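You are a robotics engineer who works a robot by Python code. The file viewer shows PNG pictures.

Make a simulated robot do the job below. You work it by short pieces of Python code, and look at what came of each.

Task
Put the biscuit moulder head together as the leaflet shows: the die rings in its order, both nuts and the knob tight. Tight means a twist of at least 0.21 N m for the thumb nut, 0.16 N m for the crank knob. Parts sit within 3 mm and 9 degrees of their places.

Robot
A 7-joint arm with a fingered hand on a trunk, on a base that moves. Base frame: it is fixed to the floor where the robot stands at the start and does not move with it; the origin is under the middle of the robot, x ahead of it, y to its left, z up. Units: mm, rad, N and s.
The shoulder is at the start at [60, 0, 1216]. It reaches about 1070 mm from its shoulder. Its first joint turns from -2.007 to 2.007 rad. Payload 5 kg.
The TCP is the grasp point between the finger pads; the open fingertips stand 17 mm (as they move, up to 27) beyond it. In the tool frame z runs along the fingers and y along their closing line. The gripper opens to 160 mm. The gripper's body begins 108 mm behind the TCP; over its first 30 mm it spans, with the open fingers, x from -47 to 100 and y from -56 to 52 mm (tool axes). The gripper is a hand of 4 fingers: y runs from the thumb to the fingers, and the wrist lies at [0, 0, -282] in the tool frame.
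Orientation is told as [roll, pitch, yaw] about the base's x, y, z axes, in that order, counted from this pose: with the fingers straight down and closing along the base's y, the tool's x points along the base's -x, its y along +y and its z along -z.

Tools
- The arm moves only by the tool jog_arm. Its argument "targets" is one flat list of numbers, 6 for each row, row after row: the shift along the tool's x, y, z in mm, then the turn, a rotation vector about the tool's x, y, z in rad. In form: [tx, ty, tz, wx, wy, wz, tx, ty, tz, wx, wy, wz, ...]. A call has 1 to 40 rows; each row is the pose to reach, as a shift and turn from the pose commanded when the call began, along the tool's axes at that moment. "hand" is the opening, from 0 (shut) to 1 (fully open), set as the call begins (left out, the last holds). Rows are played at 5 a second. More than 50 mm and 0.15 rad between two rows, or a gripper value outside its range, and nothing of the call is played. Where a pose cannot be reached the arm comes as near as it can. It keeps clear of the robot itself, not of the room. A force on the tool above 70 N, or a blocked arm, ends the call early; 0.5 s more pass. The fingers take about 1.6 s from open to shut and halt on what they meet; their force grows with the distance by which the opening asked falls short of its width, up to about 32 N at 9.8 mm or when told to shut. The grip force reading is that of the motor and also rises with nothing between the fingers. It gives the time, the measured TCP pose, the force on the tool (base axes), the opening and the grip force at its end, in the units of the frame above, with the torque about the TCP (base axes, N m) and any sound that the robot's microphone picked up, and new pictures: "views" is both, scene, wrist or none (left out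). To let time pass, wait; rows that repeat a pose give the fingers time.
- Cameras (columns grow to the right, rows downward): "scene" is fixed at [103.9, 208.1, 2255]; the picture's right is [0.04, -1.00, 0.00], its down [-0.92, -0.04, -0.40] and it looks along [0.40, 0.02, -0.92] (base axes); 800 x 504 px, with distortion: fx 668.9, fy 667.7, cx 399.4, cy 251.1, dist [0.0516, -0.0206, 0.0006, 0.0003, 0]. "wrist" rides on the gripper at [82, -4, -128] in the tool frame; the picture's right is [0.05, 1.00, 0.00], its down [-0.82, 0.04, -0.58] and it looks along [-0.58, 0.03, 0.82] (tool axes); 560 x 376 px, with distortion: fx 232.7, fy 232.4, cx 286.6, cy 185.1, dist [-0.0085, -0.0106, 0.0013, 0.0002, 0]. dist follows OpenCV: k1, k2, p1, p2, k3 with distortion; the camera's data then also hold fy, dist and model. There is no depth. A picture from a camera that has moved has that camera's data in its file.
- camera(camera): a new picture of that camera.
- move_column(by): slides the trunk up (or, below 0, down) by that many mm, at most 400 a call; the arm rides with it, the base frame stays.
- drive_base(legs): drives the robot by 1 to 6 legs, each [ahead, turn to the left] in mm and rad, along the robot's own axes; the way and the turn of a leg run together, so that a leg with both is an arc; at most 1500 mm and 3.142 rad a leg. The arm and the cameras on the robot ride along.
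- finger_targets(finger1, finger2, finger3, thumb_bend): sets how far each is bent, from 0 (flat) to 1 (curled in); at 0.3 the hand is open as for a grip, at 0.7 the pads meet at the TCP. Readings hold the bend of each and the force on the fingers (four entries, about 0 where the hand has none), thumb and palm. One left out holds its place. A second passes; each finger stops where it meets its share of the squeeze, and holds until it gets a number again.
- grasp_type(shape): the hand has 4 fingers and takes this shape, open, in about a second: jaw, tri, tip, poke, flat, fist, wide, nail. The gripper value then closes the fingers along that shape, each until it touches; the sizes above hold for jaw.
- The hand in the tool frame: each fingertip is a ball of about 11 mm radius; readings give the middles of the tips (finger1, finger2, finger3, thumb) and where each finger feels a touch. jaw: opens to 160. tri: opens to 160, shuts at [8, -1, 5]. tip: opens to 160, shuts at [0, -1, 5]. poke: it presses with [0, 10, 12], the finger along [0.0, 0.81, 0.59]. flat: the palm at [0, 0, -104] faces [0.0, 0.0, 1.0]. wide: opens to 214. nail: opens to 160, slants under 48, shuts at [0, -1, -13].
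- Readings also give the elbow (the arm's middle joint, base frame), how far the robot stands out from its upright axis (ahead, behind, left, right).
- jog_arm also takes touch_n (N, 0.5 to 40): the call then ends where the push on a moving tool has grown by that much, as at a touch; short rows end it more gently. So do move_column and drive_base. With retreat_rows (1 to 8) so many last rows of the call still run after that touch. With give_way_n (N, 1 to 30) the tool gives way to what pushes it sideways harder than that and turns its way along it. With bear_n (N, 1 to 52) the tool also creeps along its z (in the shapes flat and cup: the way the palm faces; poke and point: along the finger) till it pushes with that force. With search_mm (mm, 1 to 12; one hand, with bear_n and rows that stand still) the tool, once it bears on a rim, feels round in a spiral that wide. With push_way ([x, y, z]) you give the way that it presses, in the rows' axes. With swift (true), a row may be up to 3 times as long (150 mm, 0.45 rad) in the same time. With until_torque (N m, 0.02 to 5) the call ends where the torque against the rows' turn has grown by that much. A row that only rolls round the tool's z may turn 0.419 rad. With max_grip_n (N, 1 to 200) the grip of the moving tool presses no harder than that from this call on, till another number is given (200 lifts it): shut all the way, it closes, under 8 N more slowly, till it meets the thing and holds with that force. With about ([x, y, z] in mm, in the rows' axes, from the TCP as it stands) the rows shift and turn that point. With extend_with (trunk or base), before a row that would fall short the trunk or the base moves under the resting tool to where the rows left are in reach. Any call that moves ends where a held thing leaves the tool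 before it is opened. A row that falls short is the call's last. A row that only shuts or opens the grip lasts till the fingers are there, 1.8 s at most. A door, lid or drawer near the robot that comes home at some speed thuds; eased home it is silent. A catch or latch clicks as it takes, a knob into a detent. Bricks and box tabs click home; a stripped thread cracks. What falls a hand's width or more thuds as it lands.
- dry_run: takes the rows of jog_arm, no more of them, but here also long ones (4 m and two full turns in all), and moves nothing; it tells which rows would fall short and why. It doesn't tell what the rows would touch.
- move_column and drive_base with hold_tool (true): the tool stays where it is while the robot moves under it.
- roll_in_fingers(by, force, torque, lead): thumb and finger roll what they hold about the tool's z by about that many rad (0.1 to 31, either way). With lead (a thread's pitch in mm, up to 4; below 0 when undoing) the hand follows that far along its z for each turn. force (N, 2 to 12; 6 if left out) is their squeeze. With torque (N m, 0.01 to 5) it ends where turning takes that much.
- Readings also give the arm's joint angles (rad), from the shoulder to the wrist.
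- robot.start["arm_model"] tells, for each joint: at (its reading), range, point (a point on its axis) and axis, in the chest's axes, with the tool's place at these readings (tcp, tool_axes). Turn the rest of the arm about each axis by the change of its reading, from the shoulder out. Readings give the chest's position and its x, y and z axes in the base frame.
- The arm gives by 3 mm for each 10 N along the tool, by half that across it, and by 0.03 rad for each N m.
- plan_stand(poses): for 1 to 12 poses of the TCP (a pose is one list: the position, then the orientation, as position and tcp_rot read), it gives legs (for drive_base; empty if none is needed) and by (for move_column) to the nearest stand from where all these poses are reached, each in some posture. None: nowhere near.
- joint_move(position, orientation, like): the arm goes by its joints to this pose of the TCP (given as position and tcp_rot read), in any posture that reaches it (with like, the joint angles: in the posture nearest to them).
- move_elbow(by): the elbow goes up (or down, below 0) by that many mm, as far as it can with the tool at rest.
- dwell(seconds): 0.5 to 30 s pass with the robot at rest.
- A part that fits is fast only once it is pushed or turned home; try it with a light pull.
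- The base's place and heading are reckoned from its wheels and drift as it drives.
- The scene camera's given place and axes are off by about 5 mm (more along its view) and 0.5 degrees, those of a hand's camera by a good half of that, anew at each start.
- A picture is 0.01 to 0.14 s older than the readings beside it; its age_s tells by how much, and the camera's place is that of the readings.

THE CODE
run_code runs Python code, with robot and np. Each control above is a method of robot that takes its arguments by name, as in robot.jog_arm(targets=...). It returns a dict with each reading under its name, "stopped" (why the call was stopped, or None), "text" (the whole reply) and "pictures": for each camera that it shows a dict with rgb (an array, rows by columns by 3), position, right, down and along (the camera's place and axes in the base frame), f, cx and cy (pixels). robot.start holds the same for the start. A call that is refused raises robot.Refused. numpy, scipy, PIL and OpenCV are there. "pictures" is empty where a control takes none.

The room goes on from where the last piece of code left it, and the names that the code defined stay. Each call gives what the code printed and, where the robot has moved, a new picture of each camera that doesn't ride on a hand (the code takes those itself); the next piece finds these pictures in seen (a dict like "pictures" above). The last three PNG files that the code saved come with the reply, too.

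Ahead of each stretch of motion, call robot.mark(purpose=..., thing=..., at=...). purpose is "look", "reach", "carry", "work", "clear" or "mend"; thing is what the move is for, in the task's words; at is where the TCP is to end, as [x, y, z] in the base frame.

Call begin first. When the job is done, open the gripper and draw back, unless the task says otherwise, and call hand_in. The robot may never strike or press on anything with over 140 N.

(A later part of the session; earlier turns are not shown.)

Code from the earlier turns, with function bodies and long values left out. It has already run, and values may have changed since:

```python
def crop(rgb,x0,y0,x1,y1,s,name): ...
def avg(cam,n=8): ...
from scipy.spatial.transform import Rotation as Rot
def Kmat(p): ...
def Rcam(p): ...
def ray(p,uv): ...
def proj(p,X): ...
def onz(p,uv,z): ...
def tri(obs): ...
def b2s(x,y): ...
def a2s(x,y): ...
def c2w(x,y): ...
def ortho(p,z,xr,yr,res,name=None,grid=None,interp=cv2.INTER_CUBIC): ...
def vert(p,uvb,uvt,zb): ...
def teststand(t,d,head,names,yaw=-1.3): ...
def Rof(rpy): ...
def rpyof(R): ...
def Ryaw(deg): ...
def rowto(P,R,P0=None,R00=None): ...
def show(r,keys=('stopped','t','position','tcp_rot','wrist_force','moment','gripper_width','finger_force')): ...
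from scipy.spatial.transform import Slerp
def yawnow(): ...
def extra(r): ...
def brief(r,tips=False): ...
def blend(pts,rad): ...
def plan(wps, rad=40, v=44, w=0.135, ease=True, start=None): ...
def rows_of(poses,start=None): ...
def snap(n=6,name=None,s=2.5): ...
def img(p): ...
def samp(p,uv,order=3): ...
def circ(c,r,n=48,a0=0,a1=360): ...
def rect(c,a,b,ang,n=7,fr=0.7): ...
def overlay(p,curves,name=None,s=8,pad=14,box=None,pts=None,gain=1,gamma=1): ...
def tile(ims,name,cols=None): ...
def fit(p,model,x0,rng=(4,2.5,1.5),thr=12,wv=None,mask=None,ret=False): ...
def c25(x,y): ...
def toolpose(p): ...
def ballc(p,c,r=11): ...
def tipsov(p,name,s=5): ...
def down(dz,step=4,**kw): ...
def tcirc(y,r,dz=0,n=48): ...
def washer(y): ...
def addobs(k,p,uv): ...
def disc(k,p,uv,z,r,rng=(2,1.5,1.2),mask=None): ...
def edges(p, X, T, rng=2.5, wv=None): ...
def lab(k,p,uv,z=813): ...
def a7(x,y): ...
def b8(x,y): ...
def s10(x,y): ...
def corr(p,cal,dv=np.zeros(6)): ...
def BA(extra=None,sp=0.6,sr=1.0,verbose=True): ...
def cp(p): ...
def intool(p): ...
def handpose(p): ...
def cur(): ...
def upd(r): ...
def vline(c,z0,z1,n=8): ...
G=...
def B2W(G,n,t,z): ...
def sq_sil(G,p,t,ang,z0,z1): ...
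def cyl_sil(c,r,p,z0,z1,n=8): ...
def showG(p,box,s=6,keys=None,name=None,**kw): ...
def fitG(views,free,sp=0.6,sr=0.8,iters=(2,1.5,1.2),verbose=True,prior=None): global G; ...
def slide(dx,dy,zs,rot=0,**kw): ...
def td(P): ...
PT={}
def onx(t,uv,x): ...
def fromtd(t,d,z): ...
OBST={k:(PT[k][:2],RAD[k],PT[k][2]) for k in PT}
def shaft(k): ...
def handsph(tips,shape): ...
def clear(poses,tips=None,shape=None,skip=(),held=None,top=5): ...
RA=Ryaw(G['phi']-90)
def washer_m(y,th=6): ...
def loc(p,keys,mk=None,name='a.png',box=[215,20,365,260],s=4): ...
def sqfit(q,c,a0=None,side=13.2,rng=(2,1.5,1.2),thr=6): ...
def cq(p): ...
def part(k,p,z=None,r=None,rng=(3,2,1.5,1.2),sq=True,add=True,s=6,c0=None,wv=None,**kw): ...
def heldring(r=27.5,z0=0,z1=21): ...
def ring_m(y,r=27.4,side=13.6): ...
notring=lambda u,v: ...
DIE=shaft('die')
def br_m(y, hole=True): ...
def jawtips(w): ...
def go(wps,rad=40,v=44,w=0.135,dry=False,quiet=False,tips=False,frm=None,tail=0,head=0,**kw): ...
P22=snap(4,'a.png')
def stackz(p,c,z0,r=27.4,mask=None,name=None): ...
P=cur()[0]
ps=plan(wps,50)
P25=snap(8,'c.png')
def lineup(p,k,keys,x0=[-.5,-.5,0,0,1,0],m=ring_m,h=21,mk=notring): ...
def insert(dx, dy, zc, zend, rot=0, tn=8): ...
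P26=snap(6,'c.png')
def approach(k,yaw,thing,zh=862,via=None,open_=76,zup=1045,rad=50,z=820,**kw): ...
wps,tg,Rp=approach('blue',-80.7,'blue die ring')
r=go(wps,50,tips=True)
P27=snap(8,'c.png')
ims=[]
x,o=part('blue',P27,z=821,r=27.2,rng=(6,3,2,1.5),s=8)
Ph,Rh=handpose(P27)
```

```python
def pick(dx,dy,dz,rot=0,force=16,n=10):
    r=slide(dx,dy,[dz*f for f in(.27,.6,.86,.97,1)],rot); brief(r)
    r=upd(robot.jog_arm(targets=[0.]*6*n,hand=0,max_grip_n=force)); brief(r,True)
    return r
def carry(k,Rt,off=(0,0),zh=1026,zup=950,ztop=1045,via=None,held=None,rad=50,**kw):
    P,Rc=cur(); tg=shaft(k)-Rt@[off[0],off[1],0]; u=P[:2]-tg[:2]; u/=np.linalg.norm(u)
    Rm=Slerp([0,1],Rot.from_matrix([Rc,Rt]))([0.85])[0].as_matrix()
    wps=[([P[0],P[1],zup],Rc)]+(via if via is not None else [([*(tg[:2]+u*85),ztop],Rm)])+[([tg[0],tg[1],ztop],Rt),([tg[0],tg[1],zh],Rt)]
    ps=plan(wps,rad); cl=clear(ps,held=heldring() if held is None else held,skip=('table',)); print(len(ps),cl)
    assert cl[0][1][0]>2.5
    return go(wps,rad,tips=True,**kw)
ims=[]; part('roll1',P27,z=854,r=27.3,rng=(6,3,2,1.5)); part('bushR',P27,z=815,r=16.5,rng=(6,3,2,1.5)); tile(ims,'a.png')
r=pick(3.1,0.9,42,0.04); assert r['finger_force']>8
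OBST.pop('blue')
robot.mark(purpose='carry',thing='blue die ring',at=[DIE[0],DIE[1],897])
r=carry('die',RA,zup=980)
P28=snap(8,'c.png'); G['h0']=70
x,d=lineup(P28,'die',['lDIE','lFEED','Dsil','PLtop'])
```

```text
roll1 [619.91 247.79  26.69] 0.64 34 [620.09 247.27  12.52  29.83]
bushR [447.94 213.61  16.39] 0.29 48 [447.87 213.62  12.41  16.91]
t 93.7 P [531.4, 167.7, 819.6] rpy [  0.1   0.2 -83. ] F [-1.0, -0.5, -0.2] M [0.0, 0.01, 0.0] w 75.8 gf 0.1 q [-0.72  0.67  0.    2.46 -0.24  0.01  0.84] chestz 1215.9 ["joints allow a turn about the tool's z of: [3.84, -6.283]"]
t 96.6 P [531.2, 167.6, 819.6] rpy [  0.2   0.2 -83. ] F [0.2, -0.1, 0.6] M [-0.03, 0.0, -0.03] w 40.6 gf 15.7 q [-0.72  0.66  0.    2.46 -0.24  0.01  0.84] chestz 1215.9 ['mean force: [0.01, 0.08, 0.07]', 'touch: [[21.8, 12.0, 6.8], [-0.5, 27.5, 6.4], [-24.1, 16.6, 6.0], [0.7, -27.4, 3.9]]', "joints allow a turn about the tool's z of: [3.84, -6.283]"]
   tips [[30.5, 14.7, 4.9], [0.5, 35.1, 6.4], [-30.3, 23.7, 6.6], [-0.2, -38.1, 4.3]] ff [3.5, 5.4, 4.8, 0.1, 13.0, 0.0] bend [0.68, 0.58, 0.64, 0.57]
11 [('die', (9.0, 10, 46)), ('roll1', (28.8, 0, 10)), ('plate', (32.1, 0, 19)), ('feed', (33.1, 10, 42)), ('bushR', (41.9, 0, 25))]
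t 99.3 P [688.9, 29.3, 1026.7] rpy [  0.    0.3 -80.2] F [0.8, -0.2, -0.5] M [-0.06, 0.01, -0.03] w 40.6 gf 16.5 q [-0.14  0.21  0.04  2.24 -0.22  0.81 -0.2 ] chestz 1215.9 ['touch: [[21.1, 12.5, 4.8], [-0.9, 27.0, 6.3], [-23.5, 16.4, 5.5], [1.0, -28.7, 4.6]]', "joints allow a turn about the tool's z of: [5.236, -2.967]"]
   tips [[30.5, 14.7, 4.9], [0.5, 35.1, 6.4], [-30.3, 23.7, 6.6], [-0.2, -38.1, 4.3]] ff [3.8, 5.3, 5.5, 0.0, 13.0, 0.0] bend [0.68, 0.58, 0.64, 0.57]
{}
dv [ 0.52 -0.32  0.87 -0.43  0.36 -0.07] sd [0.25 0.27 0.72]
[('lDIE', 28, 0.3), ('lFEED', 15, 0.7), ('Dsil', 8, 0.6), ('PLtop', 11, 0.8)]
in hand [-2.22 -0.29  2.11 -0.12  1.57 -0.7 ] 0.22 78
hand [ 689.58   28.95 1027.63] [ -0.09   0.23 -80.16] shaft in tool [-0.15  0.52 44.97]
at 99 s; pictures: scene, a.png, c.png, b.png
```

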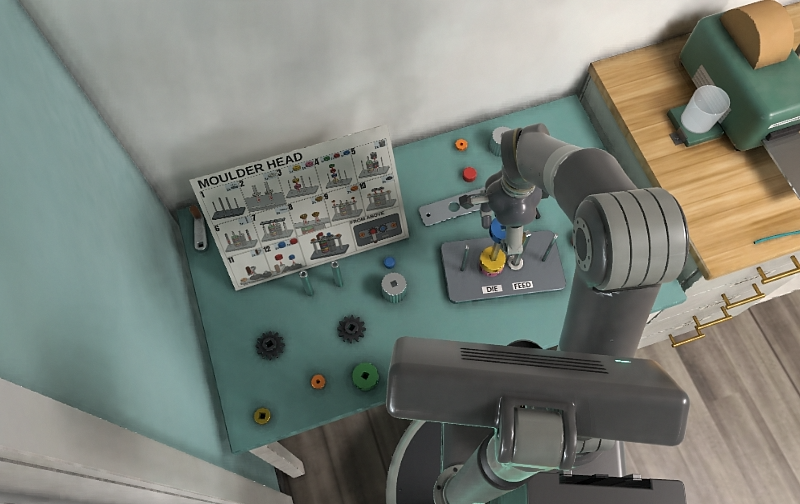

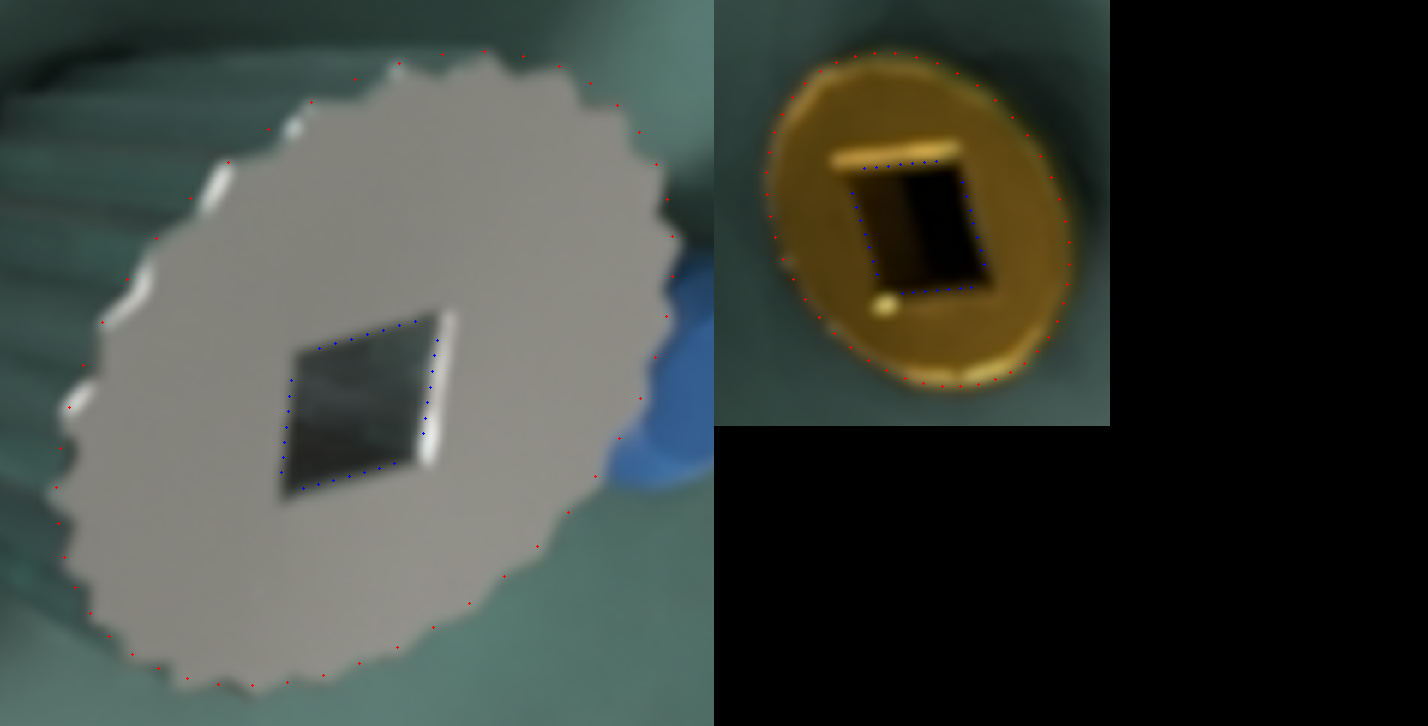

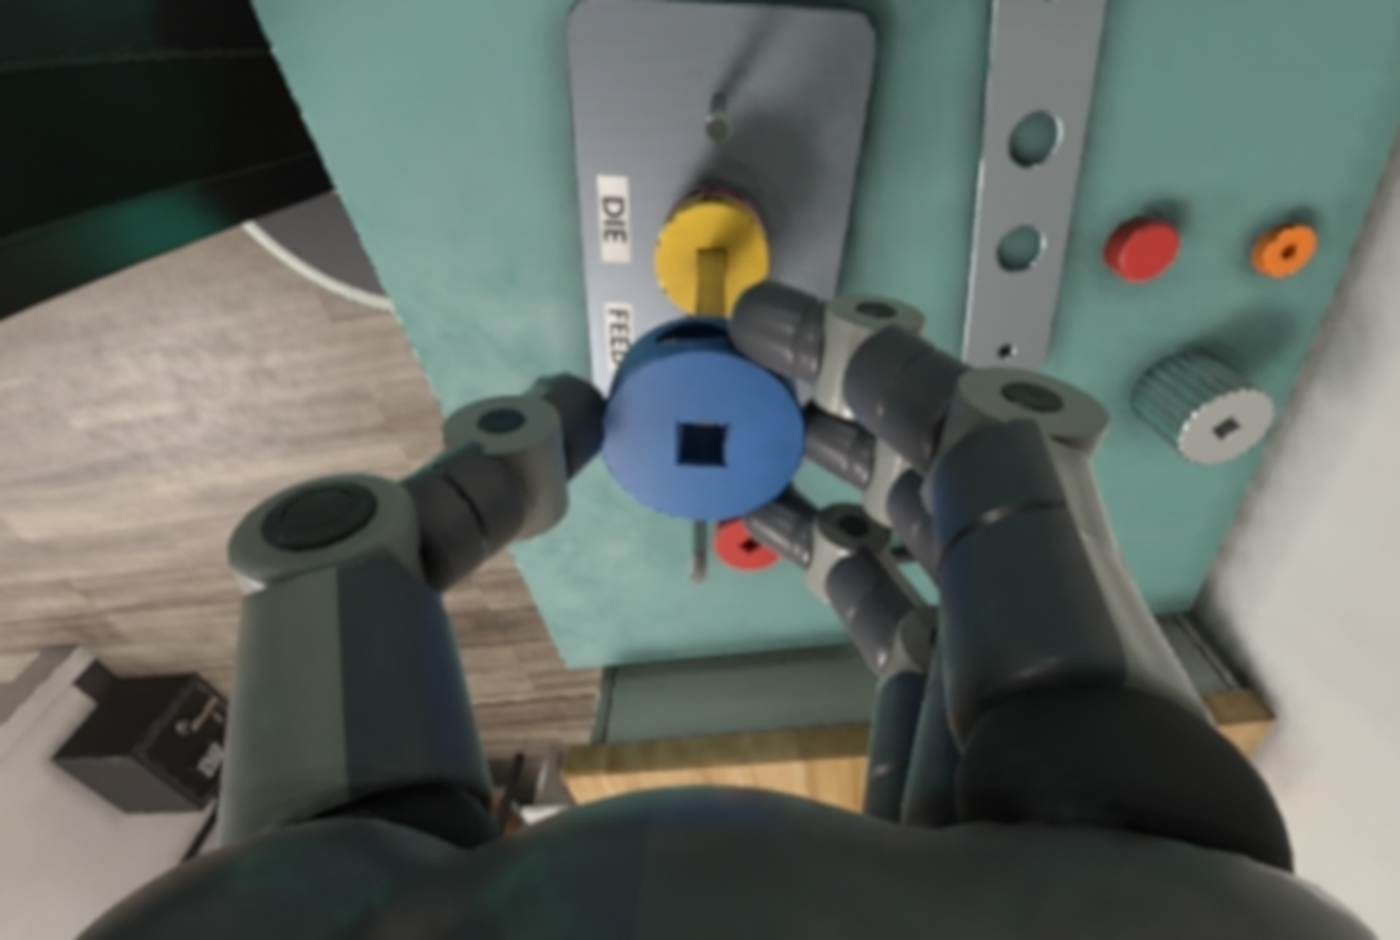

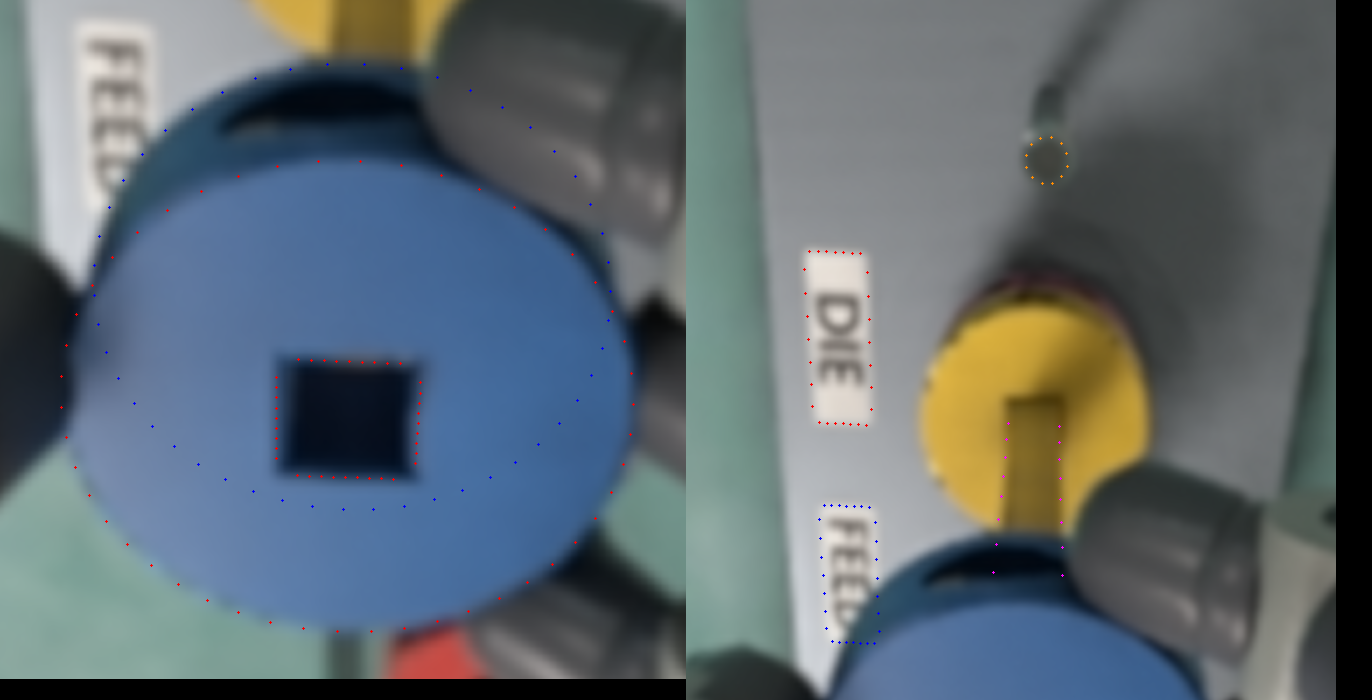

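```python
r=insert(1.3,0.7,23,130.5); brief(r,True); assert not r['stopped']
robot.mark(purpose='clear',thing='blue die ring',at=[DIE[0],DIE[1],1030])
r=upd(robot.jog_arm(targets=[0.]*6*2,hand=0.47)); brief(r)
P29=snap(6,'a.png'); stackz(P29,DIE,886)
wps,tg,Rp=approach('red',-33.4,'red die ring')
wps2,tg,Rp=approach('red',-123.4,'red die ring')
```

```text
t 105.5 P [689.0, 31.3, 898.3] rpy [  0.2   0.2 -80.1] F [1.6, 2.6, 2.6] M [0.03, -0.02, -0.02] w 40.5 gf 15.7 q [-0.15  0.51  0.03  2.27 -0.13  0.41 -0.07] chestz 1215.9 ['touch: [[22.8, 11.7, 6.4], [-1.5, 26.9, 5.7], [-24.5, 16.8, 5.7], [0.8, -27.9, 4.1]]', "joints allow a turn about the tool's z of: [4.538, -3.665]"]
   tips [[29.4, 14.7, 5.5], [0.5, 35.1, 6.4], [-30.2, 21.6, 5.6], [-0.2, -38.1, 4.3]] ff [5.0, 6.8, 6.5, 0.1, 12.6, 0.0] bend [0.68, 0.58, 0.64, 0.57]
t 107.0 P [688.7, 30.0, 898.2] rpy [  0.1   0.2 -80.2] F [-0.1, -0.6, -0.3] M [-0.02, 0.0, -0.01] w 75.5 gf 0.0 q [-0.15  0.51  0.03  2.27 -0.13  0.42 -0.07] chestz 1215.9 ['mean force: [0.67, 1.35, 0.4]', "joints allow a turn about the tool's z of: [4.538, -3.665]"]
stack [ -0.56   0.92 887.64] 0.39 37
  on axis [885.74  27.76] 0.3 35
15 [('plate', (-0.4, 13, 6)), ('red', (9.8, 13, 24)), ('die', (27.2, 0, 12)), ('pR', (27.7, 13, 4)), ('feed', (35.4, 0, 18)), ('pL', (43.4, 0, 6))]
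14 [('red', (9.7, 12, 12)), ('plate', (19.8, 12, 25)), ('die', (27.2, 0, 12)), ('pR', (27.3, 7, 24)), ('feed', (35.2, 4, 24)), ('pL', (43.5, 0, 6))]
at 107 s; pictures: scene, a.png
```

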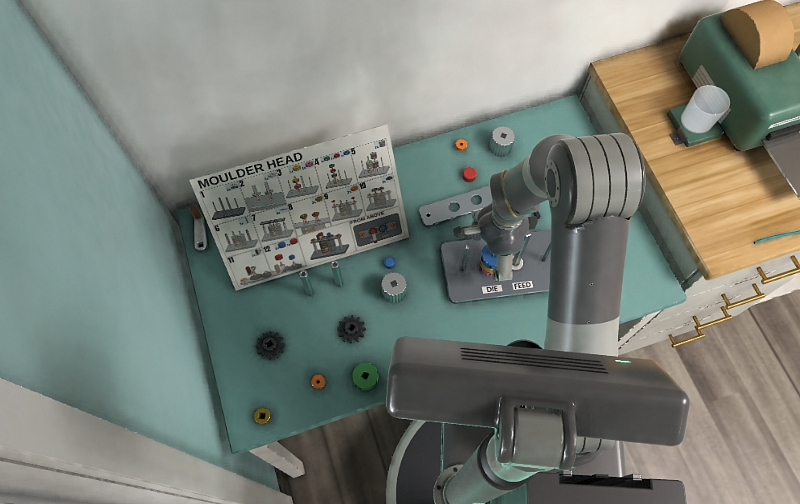

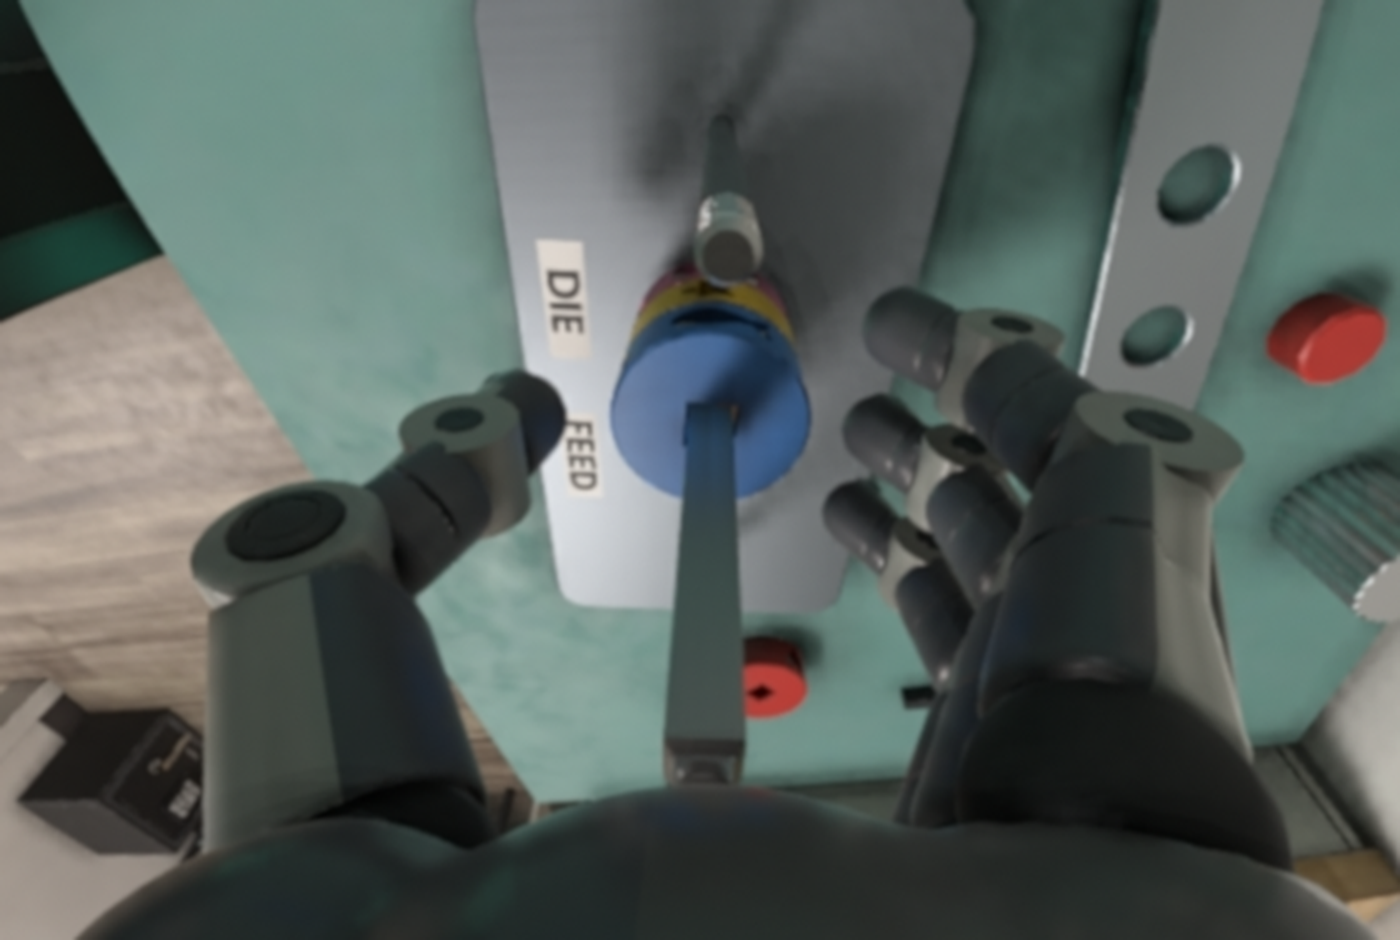

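```python
robot.mark(purpose='reach',thing='red die ring',at=[tg[0],tg[1],820])
r=go(wps2,50,tips=True)
P30=snap(8,'c.png'); ims=[]
def look(k,p,z,r_=27.2,**kw):
    x,o=part(k,p,z=z,r=r_,rng=(6,3,2,1.5),s=8,**kw); Ph,Rh=handpose(p); d=Rh.T@(np.r_[x[:2],z]-Ph); yaw=np.degrees(rpyof(Rh)[2])
    da=None if o is None else (o[3]-yaw+45)%90-45
    print('hand',Ph,'yaw',round(yaw,1),'in tool',d,'hole vs hand',da); return d,da
d,da=look('red',P30,820); tile(ims,'a.png')
```

```text
t 110.3 P [769.2, -189.3, 860.6] rpy [   0.3    0.1 -123.3] F [0.2, 0.0, 0.2] M [0.01, 0.01, -0.01] w 75.5 gf 0.0 q [ 0.2   0.74 -0.12  1.96  0.05  0.53 -0.  ] chestz 1215.9 ["joints allow a turn about the tool's z of: [4.189, -3.84]"]
   tips [[29.2, 47.9, 6.1], [-0.1, 48.9, 7.2], [-30.1, 48.0, 6.6], [0.2, -50.1, 3.8]] ff [0.0, 0.1, 0.0, 0.0, 0.1, 0.0] bend [0.51, 0.51, 0.51, 0.51]
red [ 773.18 -188.69   26.61] 0.15 48 [ 773.08 -189.07   13.09   56.49]
hand [ 769.72 -188.89  859.15] yaw -123.4 in tool [ 2.09  2.67 39.16] hole vs hand -0.07410422854025
at 110 s; pictures: scene, c.png, a.png
```

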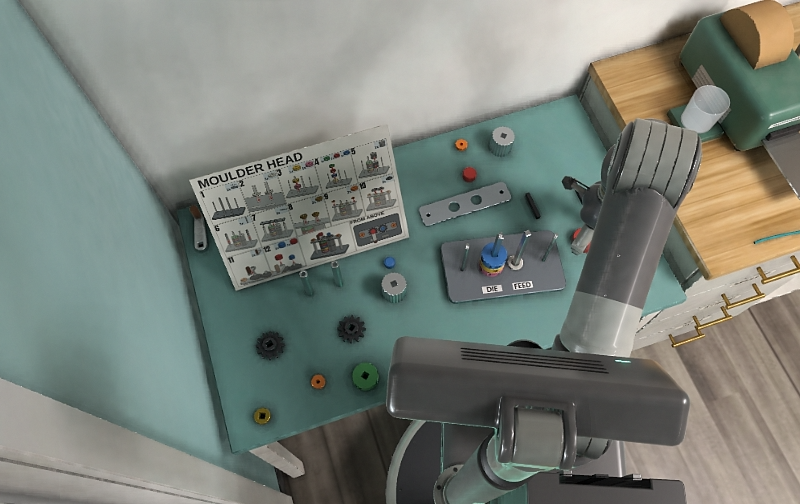

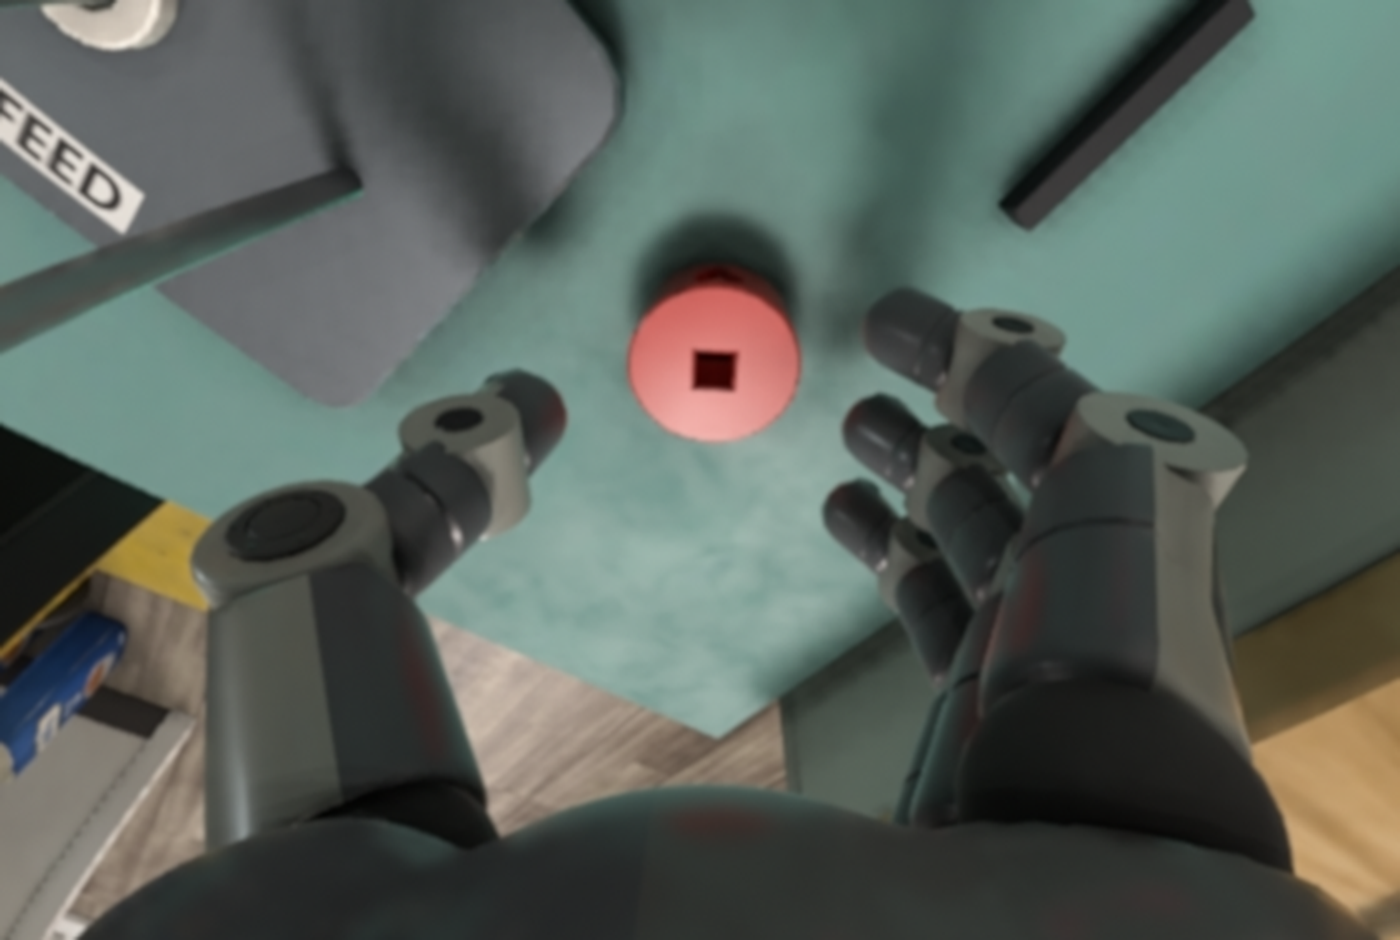

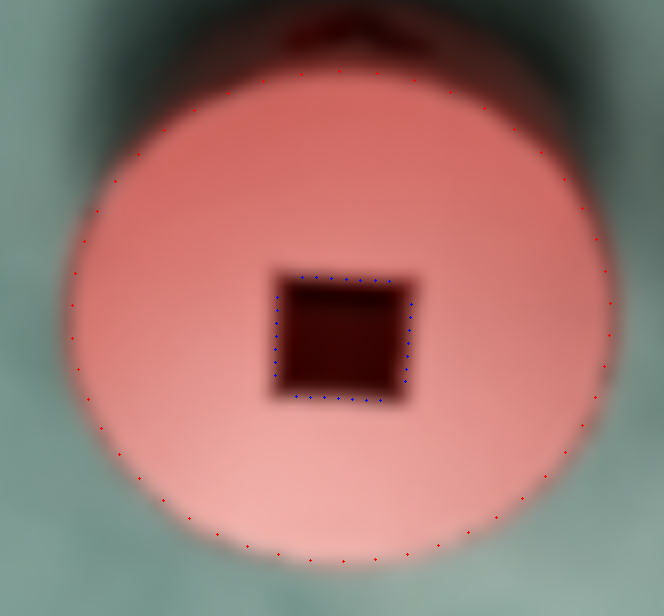

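```python
r=pick(0.9,3.0,40.5,0); assert r['finger_force']>8
OBST.pop('red')
robot.mark(purpose='carry',thing='red die ring',at=[DIE[0],DIE[1],908])
r=carry('die',RA,zup=1010,off=(-.8,-.3))
P31=snap(8,'c.png'); G['h0']=85
x,d=lineup(P31,'die',['lDIE','lFEED','Dsil','PLtop'])
```

```text
t 111.6 P [773.8, -192.1, 820.6] rpy [   0.3    0.1 -123.3] F [0.0, -0.4, -0.4] M [0.03, 0.01, -0.02] w 75.5 gf 0.1 q [ 0.22  0.83 -0.1   1.92  0.08  0.46  0.  ] chestz 1215.9 ["joints allow a turn about the tool's z of: [4.014, -3.84]"]
t 114.8 P [773.7, -192.1, 820.5] rpy [   0.3    0.1 -123.3] F [0.0, 0.3, 0.1] M [0.01, -0.01, -0.02] w 39.9 gf 16.0 q [ 0.22  0.83 -0.1   1.92  0.08  0.46  0.  ] chestz 1215.9 ['mean force: [-0.13, 0.09, 0.21]', 'touch: [[24.5, 13.9, 5.9], [-1.2, 27.1, 5.7], [-22.5, 14.2, 6.2], [0.7, -28.4, 4.3]]', "joints allow a turn about the tool's z of: [4.014, -3.84]"]
   tips [[30.3, 21.1, 6.1], [0.4, 34.7, 5.5], [-30.4, 18.5, 5.7], [0.0, -38.4, 3.3]] ff [5.0, 5.5, 4.3, 0.0, 14.6, 0.1] bend [0.66, 0.58, 0.66, 0.57]
13 [('die', (9.0, 12, 46)), ('plate', (32.3, 0, 24)), ('feed', (33.7, 12, 42)), ('pR', (46.4, 0, 28)), ('pL', (59.1, 12, 38))]
t 117.9 P [691.6, 31.4, 1026.7] rpy [  0.1  -0.1 -79.9] F [0.6, -0.3, -0.2] M [0.04, -0.01, 0.02] w 40.1 gf 16.5 q [-0.13  0.22  0.06  2.23 -0.23  0.81 -0.18] chestz 1215.9 ['touch: [[24.3, 13.8, 6.2], [-0.9, 27.0, 6.3], [-22.7, 14.1, 5.9], [0.8, -27.7, 4.0]]', "joints allow a turn about the tool's z of: [5.236, -2.967]"]
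   tips [[30.3, 21.1, 6.1], [0.4, 34.7, 5.5], [-30.4, 18.5, 5.7], [0.0, -38.4, 3.3]] ff [5.2, 5.4, 4.7, 0.0, 14.1, 0.0] bend [0.66, 0.58, 0.67, 0.57]
{}
dv [-0.14 -0.52  0.88 -0.76  0.68 -0.1 ] sd [0.28 0.28 0.75]
[('lDIE', 28, 0.3), ('lFEED', 14, 0.3), ('Dsil', 8, 1.2), ('PLtop', 11, 0.6)]
in hand [ 0.66 -0.07  1.21  0.34  1.4  -1.79] 0.25 76
hand [ 691.4    29.49 1027.73] [ -0.    -0.24 -80.02] shaft in tool [ 0.   -1.44 45.07]
at 118 s; pictures: scene, c.png, b.png
```

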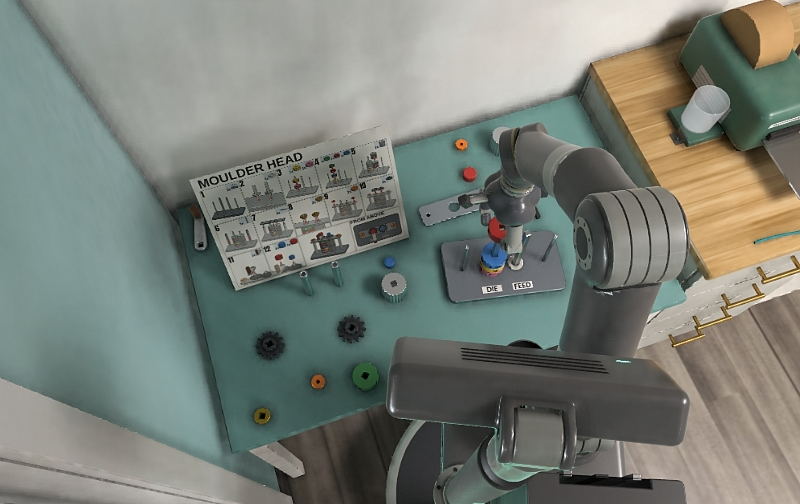

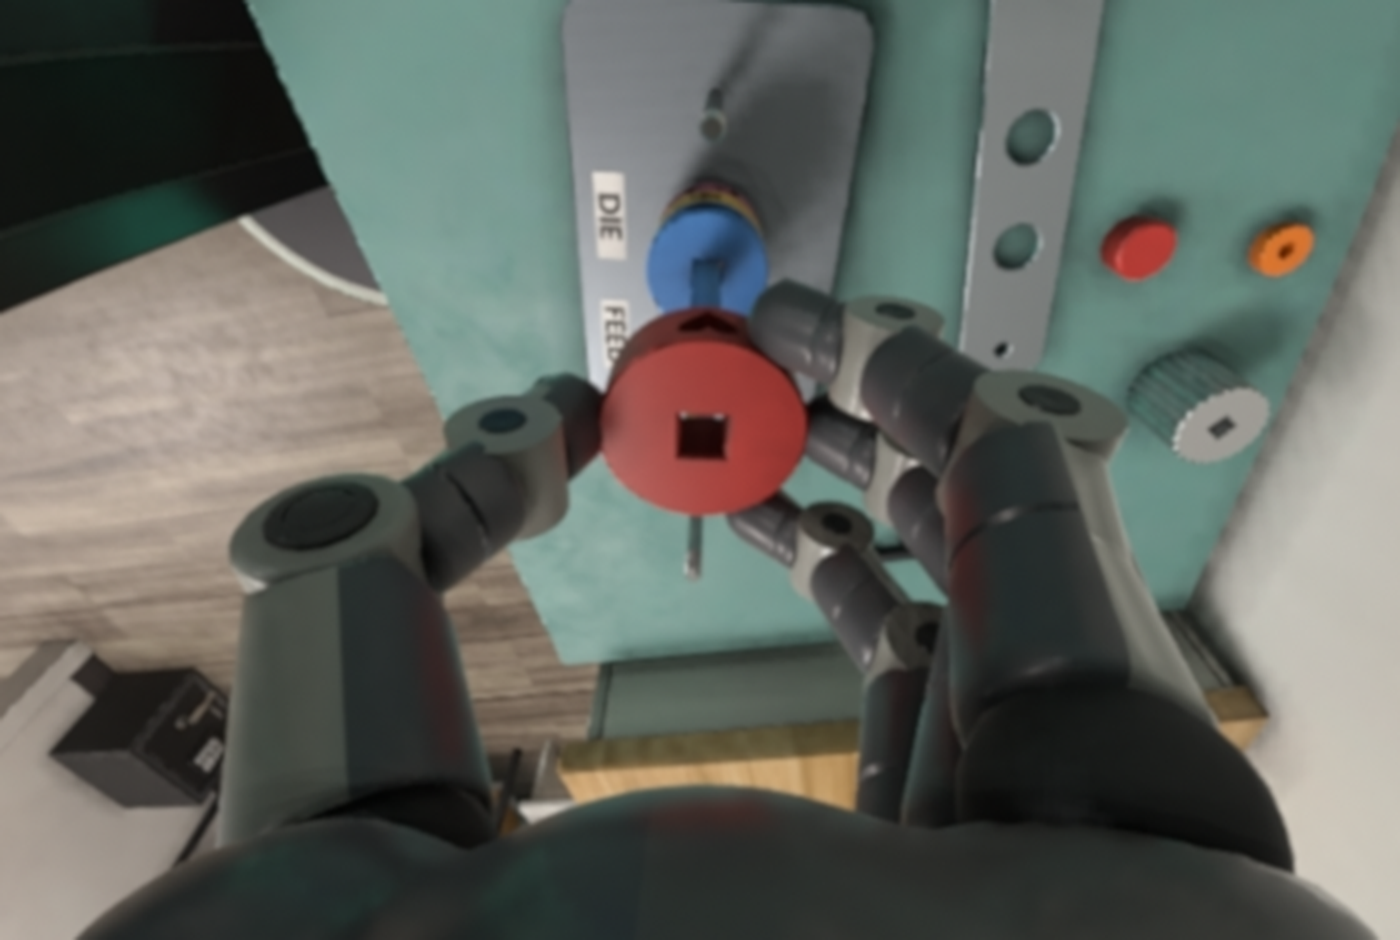

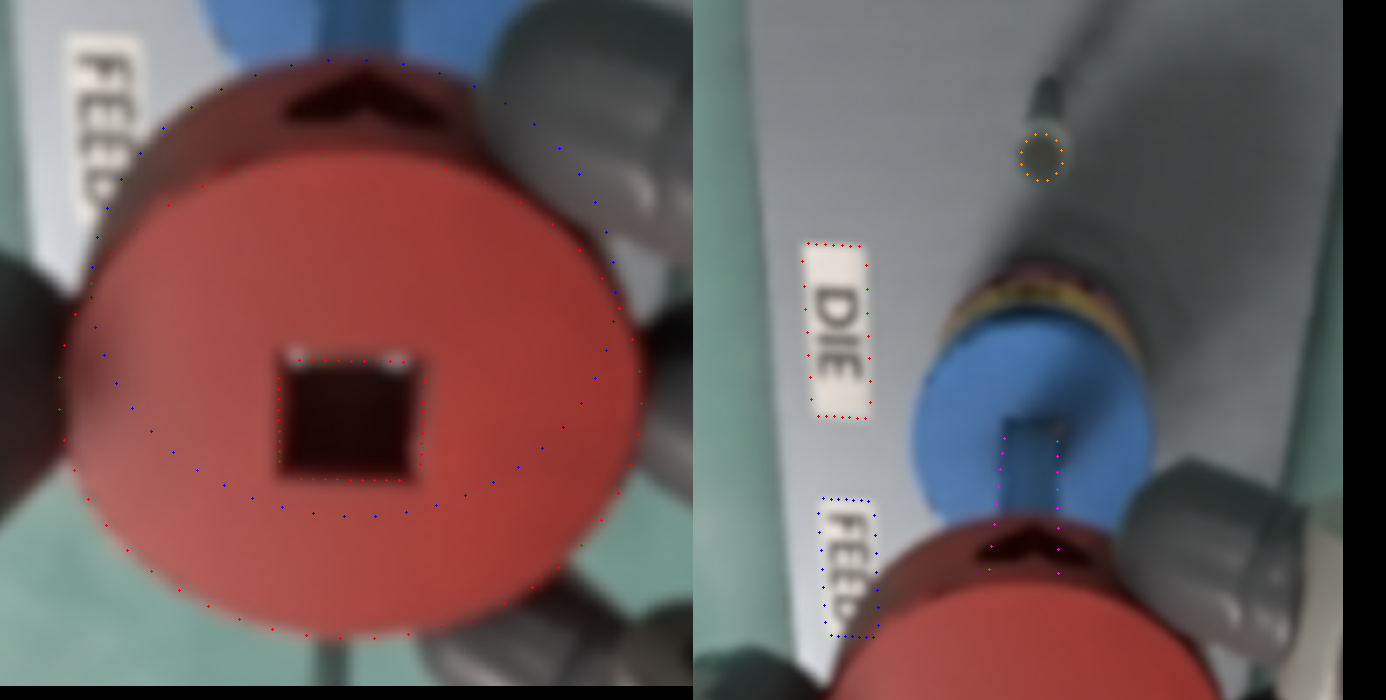

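```python
def insert2(dx,dy,zc,zs_,rot=0,tn=7,over=5):
    # zs_: travel at which the part should seat
    zs=list(np.arange(zc-6,0,-5)[::-1])+[zc-3,zc-.5,zc+2,zc+4.5]
    zs+=list(np.linspace(zc+4.5,zs_-4,max(int(np.ceil((zs_-4-zc-4.5)/5)),1)+1)[1:]) if zs_-4>zc+5 else []
    zs+=list(np.arange(zs_-1.5,zs_+over+.1,2))
    zz=[]
    for z in zs:
        if z>0 and (not zz or z>zz[-1]): zz.append(z)
    return slide(dx,dy,zz,rot,touch_n=tn)
r=insert2(-1.2,-1.1,23,121); brief(r,True)
P32=snap(6,'c.png')
```

```text
t 123.9 P [690.6, 29.2, 911.5] rpy [  0.2  -0.1 -80. ] F [2.8, 0.6, 0.9] M [-0.02, -0.09, 0.0] w 38.5 gf 16.0 q [-0.14  0.48  0.04  2.27 -0.17  0.45 -0.06] chestz 1215.9 ['touch: [[24.0, 13.7, 6.2], [-0.3, 26.0, 6.0], [-22.9, 12.2, 6.4], [0.9, -28.7, 3.9]]', "joints allow a turn about the tool's z of: [4.712, -3.665]", "stopped in row 28: the force on the tool changed by as much as was asked; the commanded pose now lies on the row's line, as far along as the tool got"]
   tips [[30.1, 18.7, 5.5], [0.4, 34.7, 5.5], [-30.3, 16.9, 6.7], [0.0, -38.4, 3.3]] ff [7.3, 6.2, 5.8, 0.0, 13.8, 0.1] bend [0.66, 0.58, 0.67, 0.57]
at 124 s; pictures: scene, c.png
```

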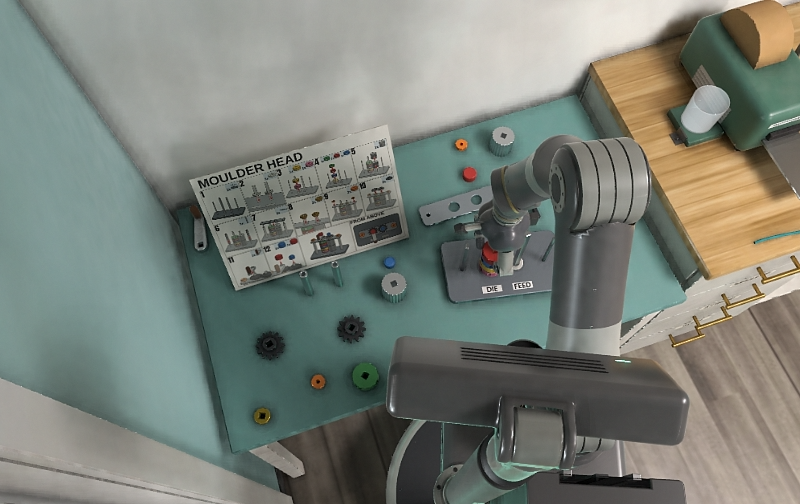

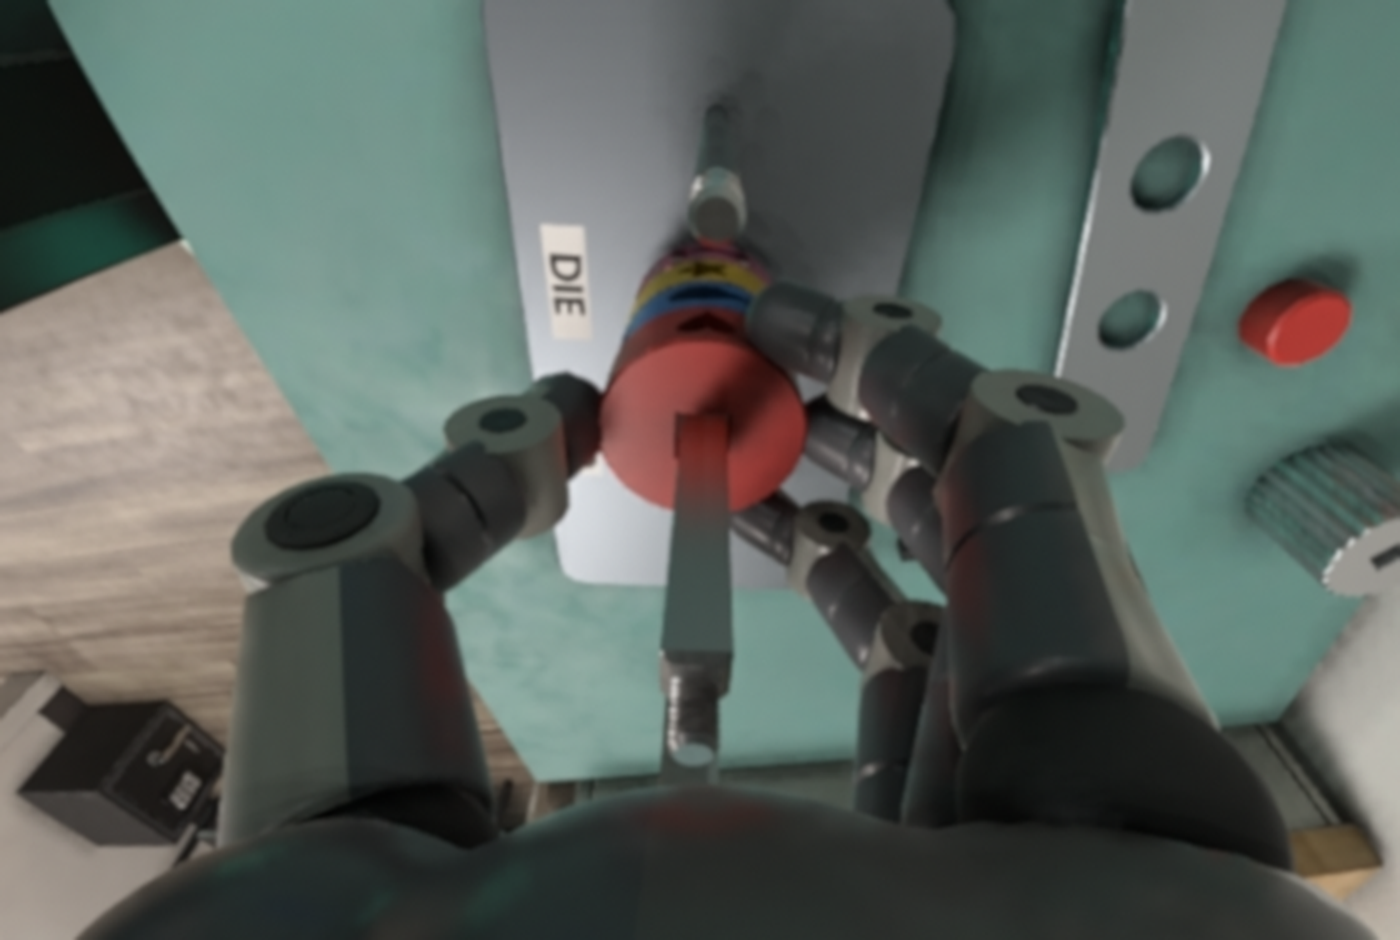

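```python
robot.mark(purpose='clear',thing='red die ring',at=[DIE[0],DIE[1],1030])
r=upd(robot.jog_arm(targets=[0.]*6*2,hand=0.47)); brief(r)
P33=snap(6,'c.png')
for p in (P32,P33):
    t=intool(p); x,res,n=fit(t,lambda y:circ(y[:3],27.3),[0.6,-.5,3],rng=(4,2,1.5,1.2),thr=8,mask=lambda X:~((np.abs(X[:,1])<10)&(X[:,0]<0))); print(x,res,n,handpose(p)[0])
q=cq(P33); overlay(q,[circ([*DIE[:2],z],27.3,72)[0] for z in (819,841,863,885,907)],'a.png',9,box=[235,85,330,215]);
```

```text
t 125.4 P [690.4, 28.2, 911.7] rpy [  0.1  -0.1 -79.9] F [-0.1, 0.4, 0.9] M [0.02, 0.01, 0.03] w 76.8 gf 0.0 q [-0.14  0.48  0.04  2.27 -0.17  0.46 -0.06] chestz 1215.9 ['mean force: [0.91, 0.4, 0.47]', "joints allow a turn about the tool's z of: [4.712, -3.665]"]
[ 0.39 -0.15  2.09] 0.16571847750820368 38 [689.62  29.92 911.04]
[1.42 0.89 1.4 ] 0.3714632097557319 36 [688.23  28.16 911.4 ]
at 125 s; pictures: scene, c.png, a.png
```

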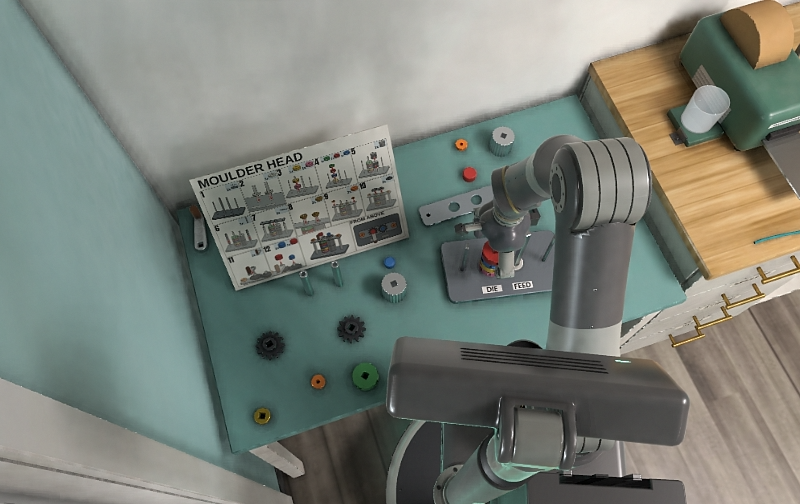

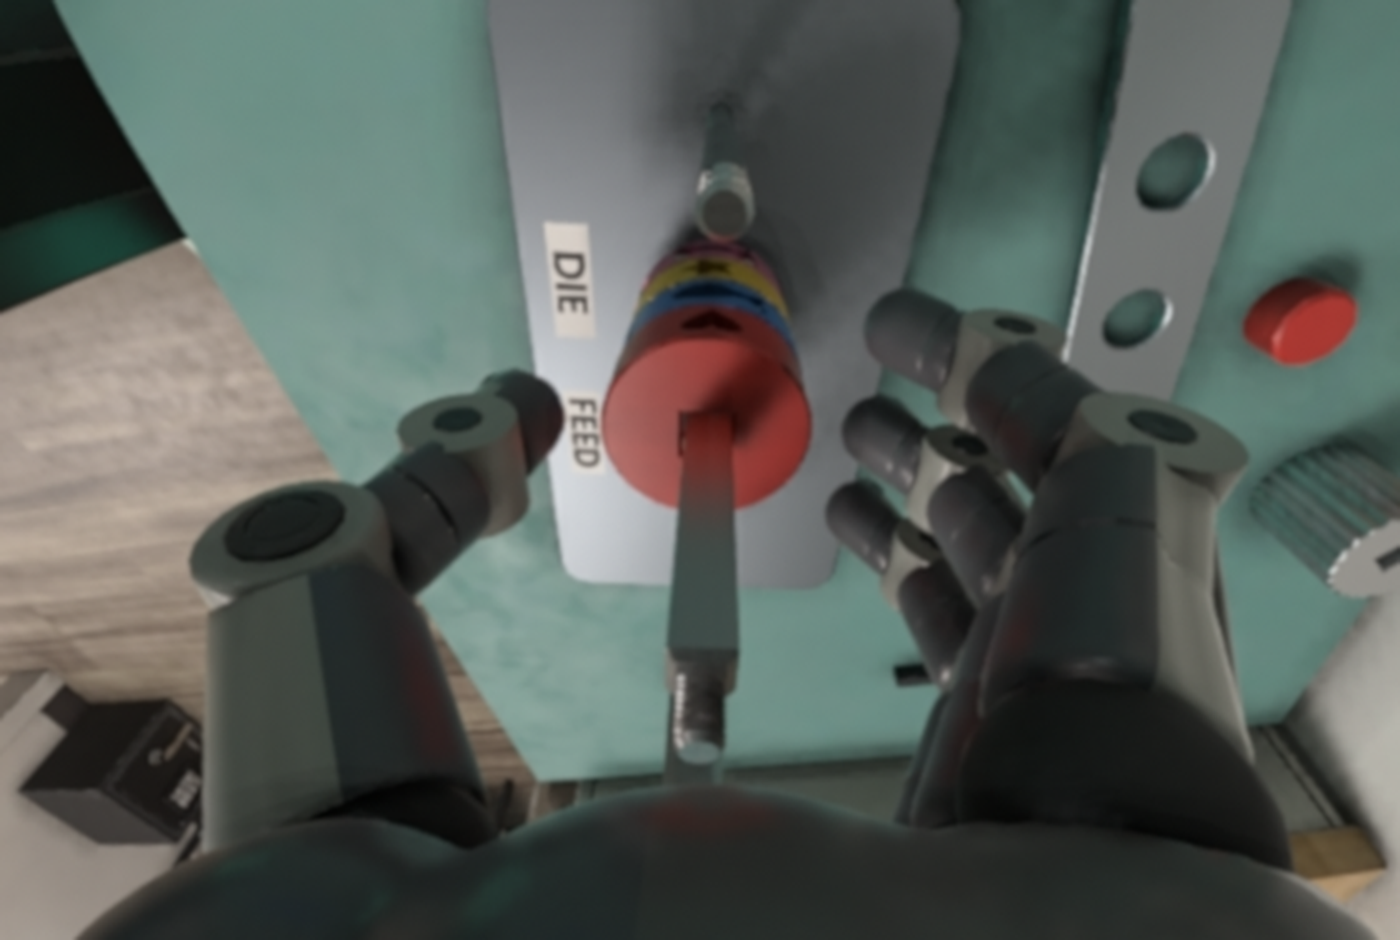

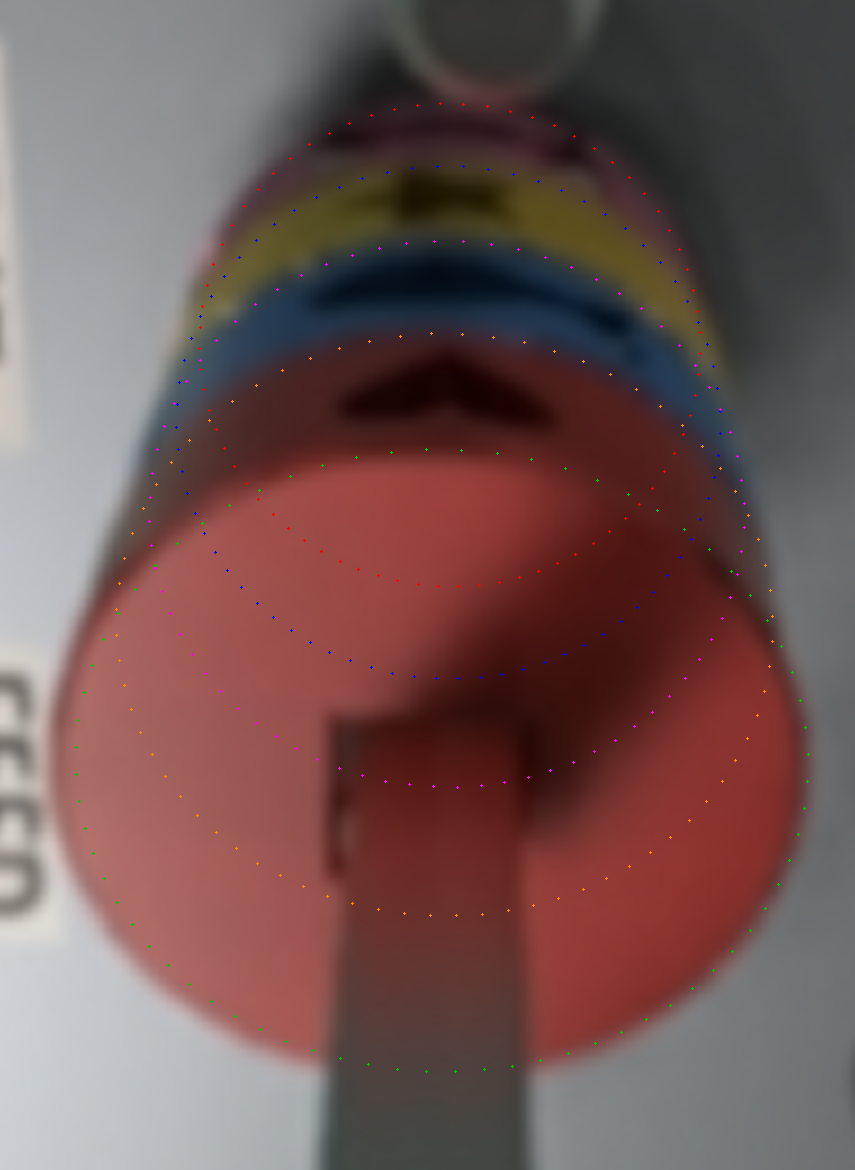

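```python
wps,tg,Rp=approach('green',-25.2,'green die ring')
robot.mark(purpose='reach',thing='green die ring',at=[tg[0],tg[1],820])
r=go(wps,50,tips=True)
P34=snap(8,'c.png'); ims=[]
d,da=look('green',P34,820); tile(ims,'a.png')
```

```text
16 [('green', (9.3, 14, 12)), ('gearR', (12.0, 14, 20)), ('nutL', (19.2, 14, 7)), ('die', (27.8, 0, 12)), ('bushR', (32.4, 14, 24)), ('feed', (35.5, 0, 18))]
t 129.1 P [420.4, 301.8, 861.0] rpy [ -0.1   0.2 -25.3] F [0.0, -0.4, 0.4] M [0.01, -0.01, -0.01] w 76.1 gf 0.0 q [-1.01  0.59  0.22  2.35 -0.57  0.28  0.48] chestz 1215.9 ["joints allow a turn about the tool's z of: [4.014, -4.014]"]
   tips [[30.3, 49.1, 6.0], [0.4, 48.8, 6.0], [-29.5, 48.9, 5.9], [-0.4, -50.5, 4.9]] ff [0.1, 0.0, 0.0, 0.1, 0.0, 0.0] bend [0.51, 0.51, 0.51, 0.51]
green [419.17 299.25  26.94] 0.23 14 [420.23 299.2   11.38  64.42]
hand [421.25 299.75 861.01] yaw -25.2 in tool [ 1.58 -1.33 41.02] hole vs hand -0.42272712716203387
at 129 s; pictures: scene, c.png, a.png
```

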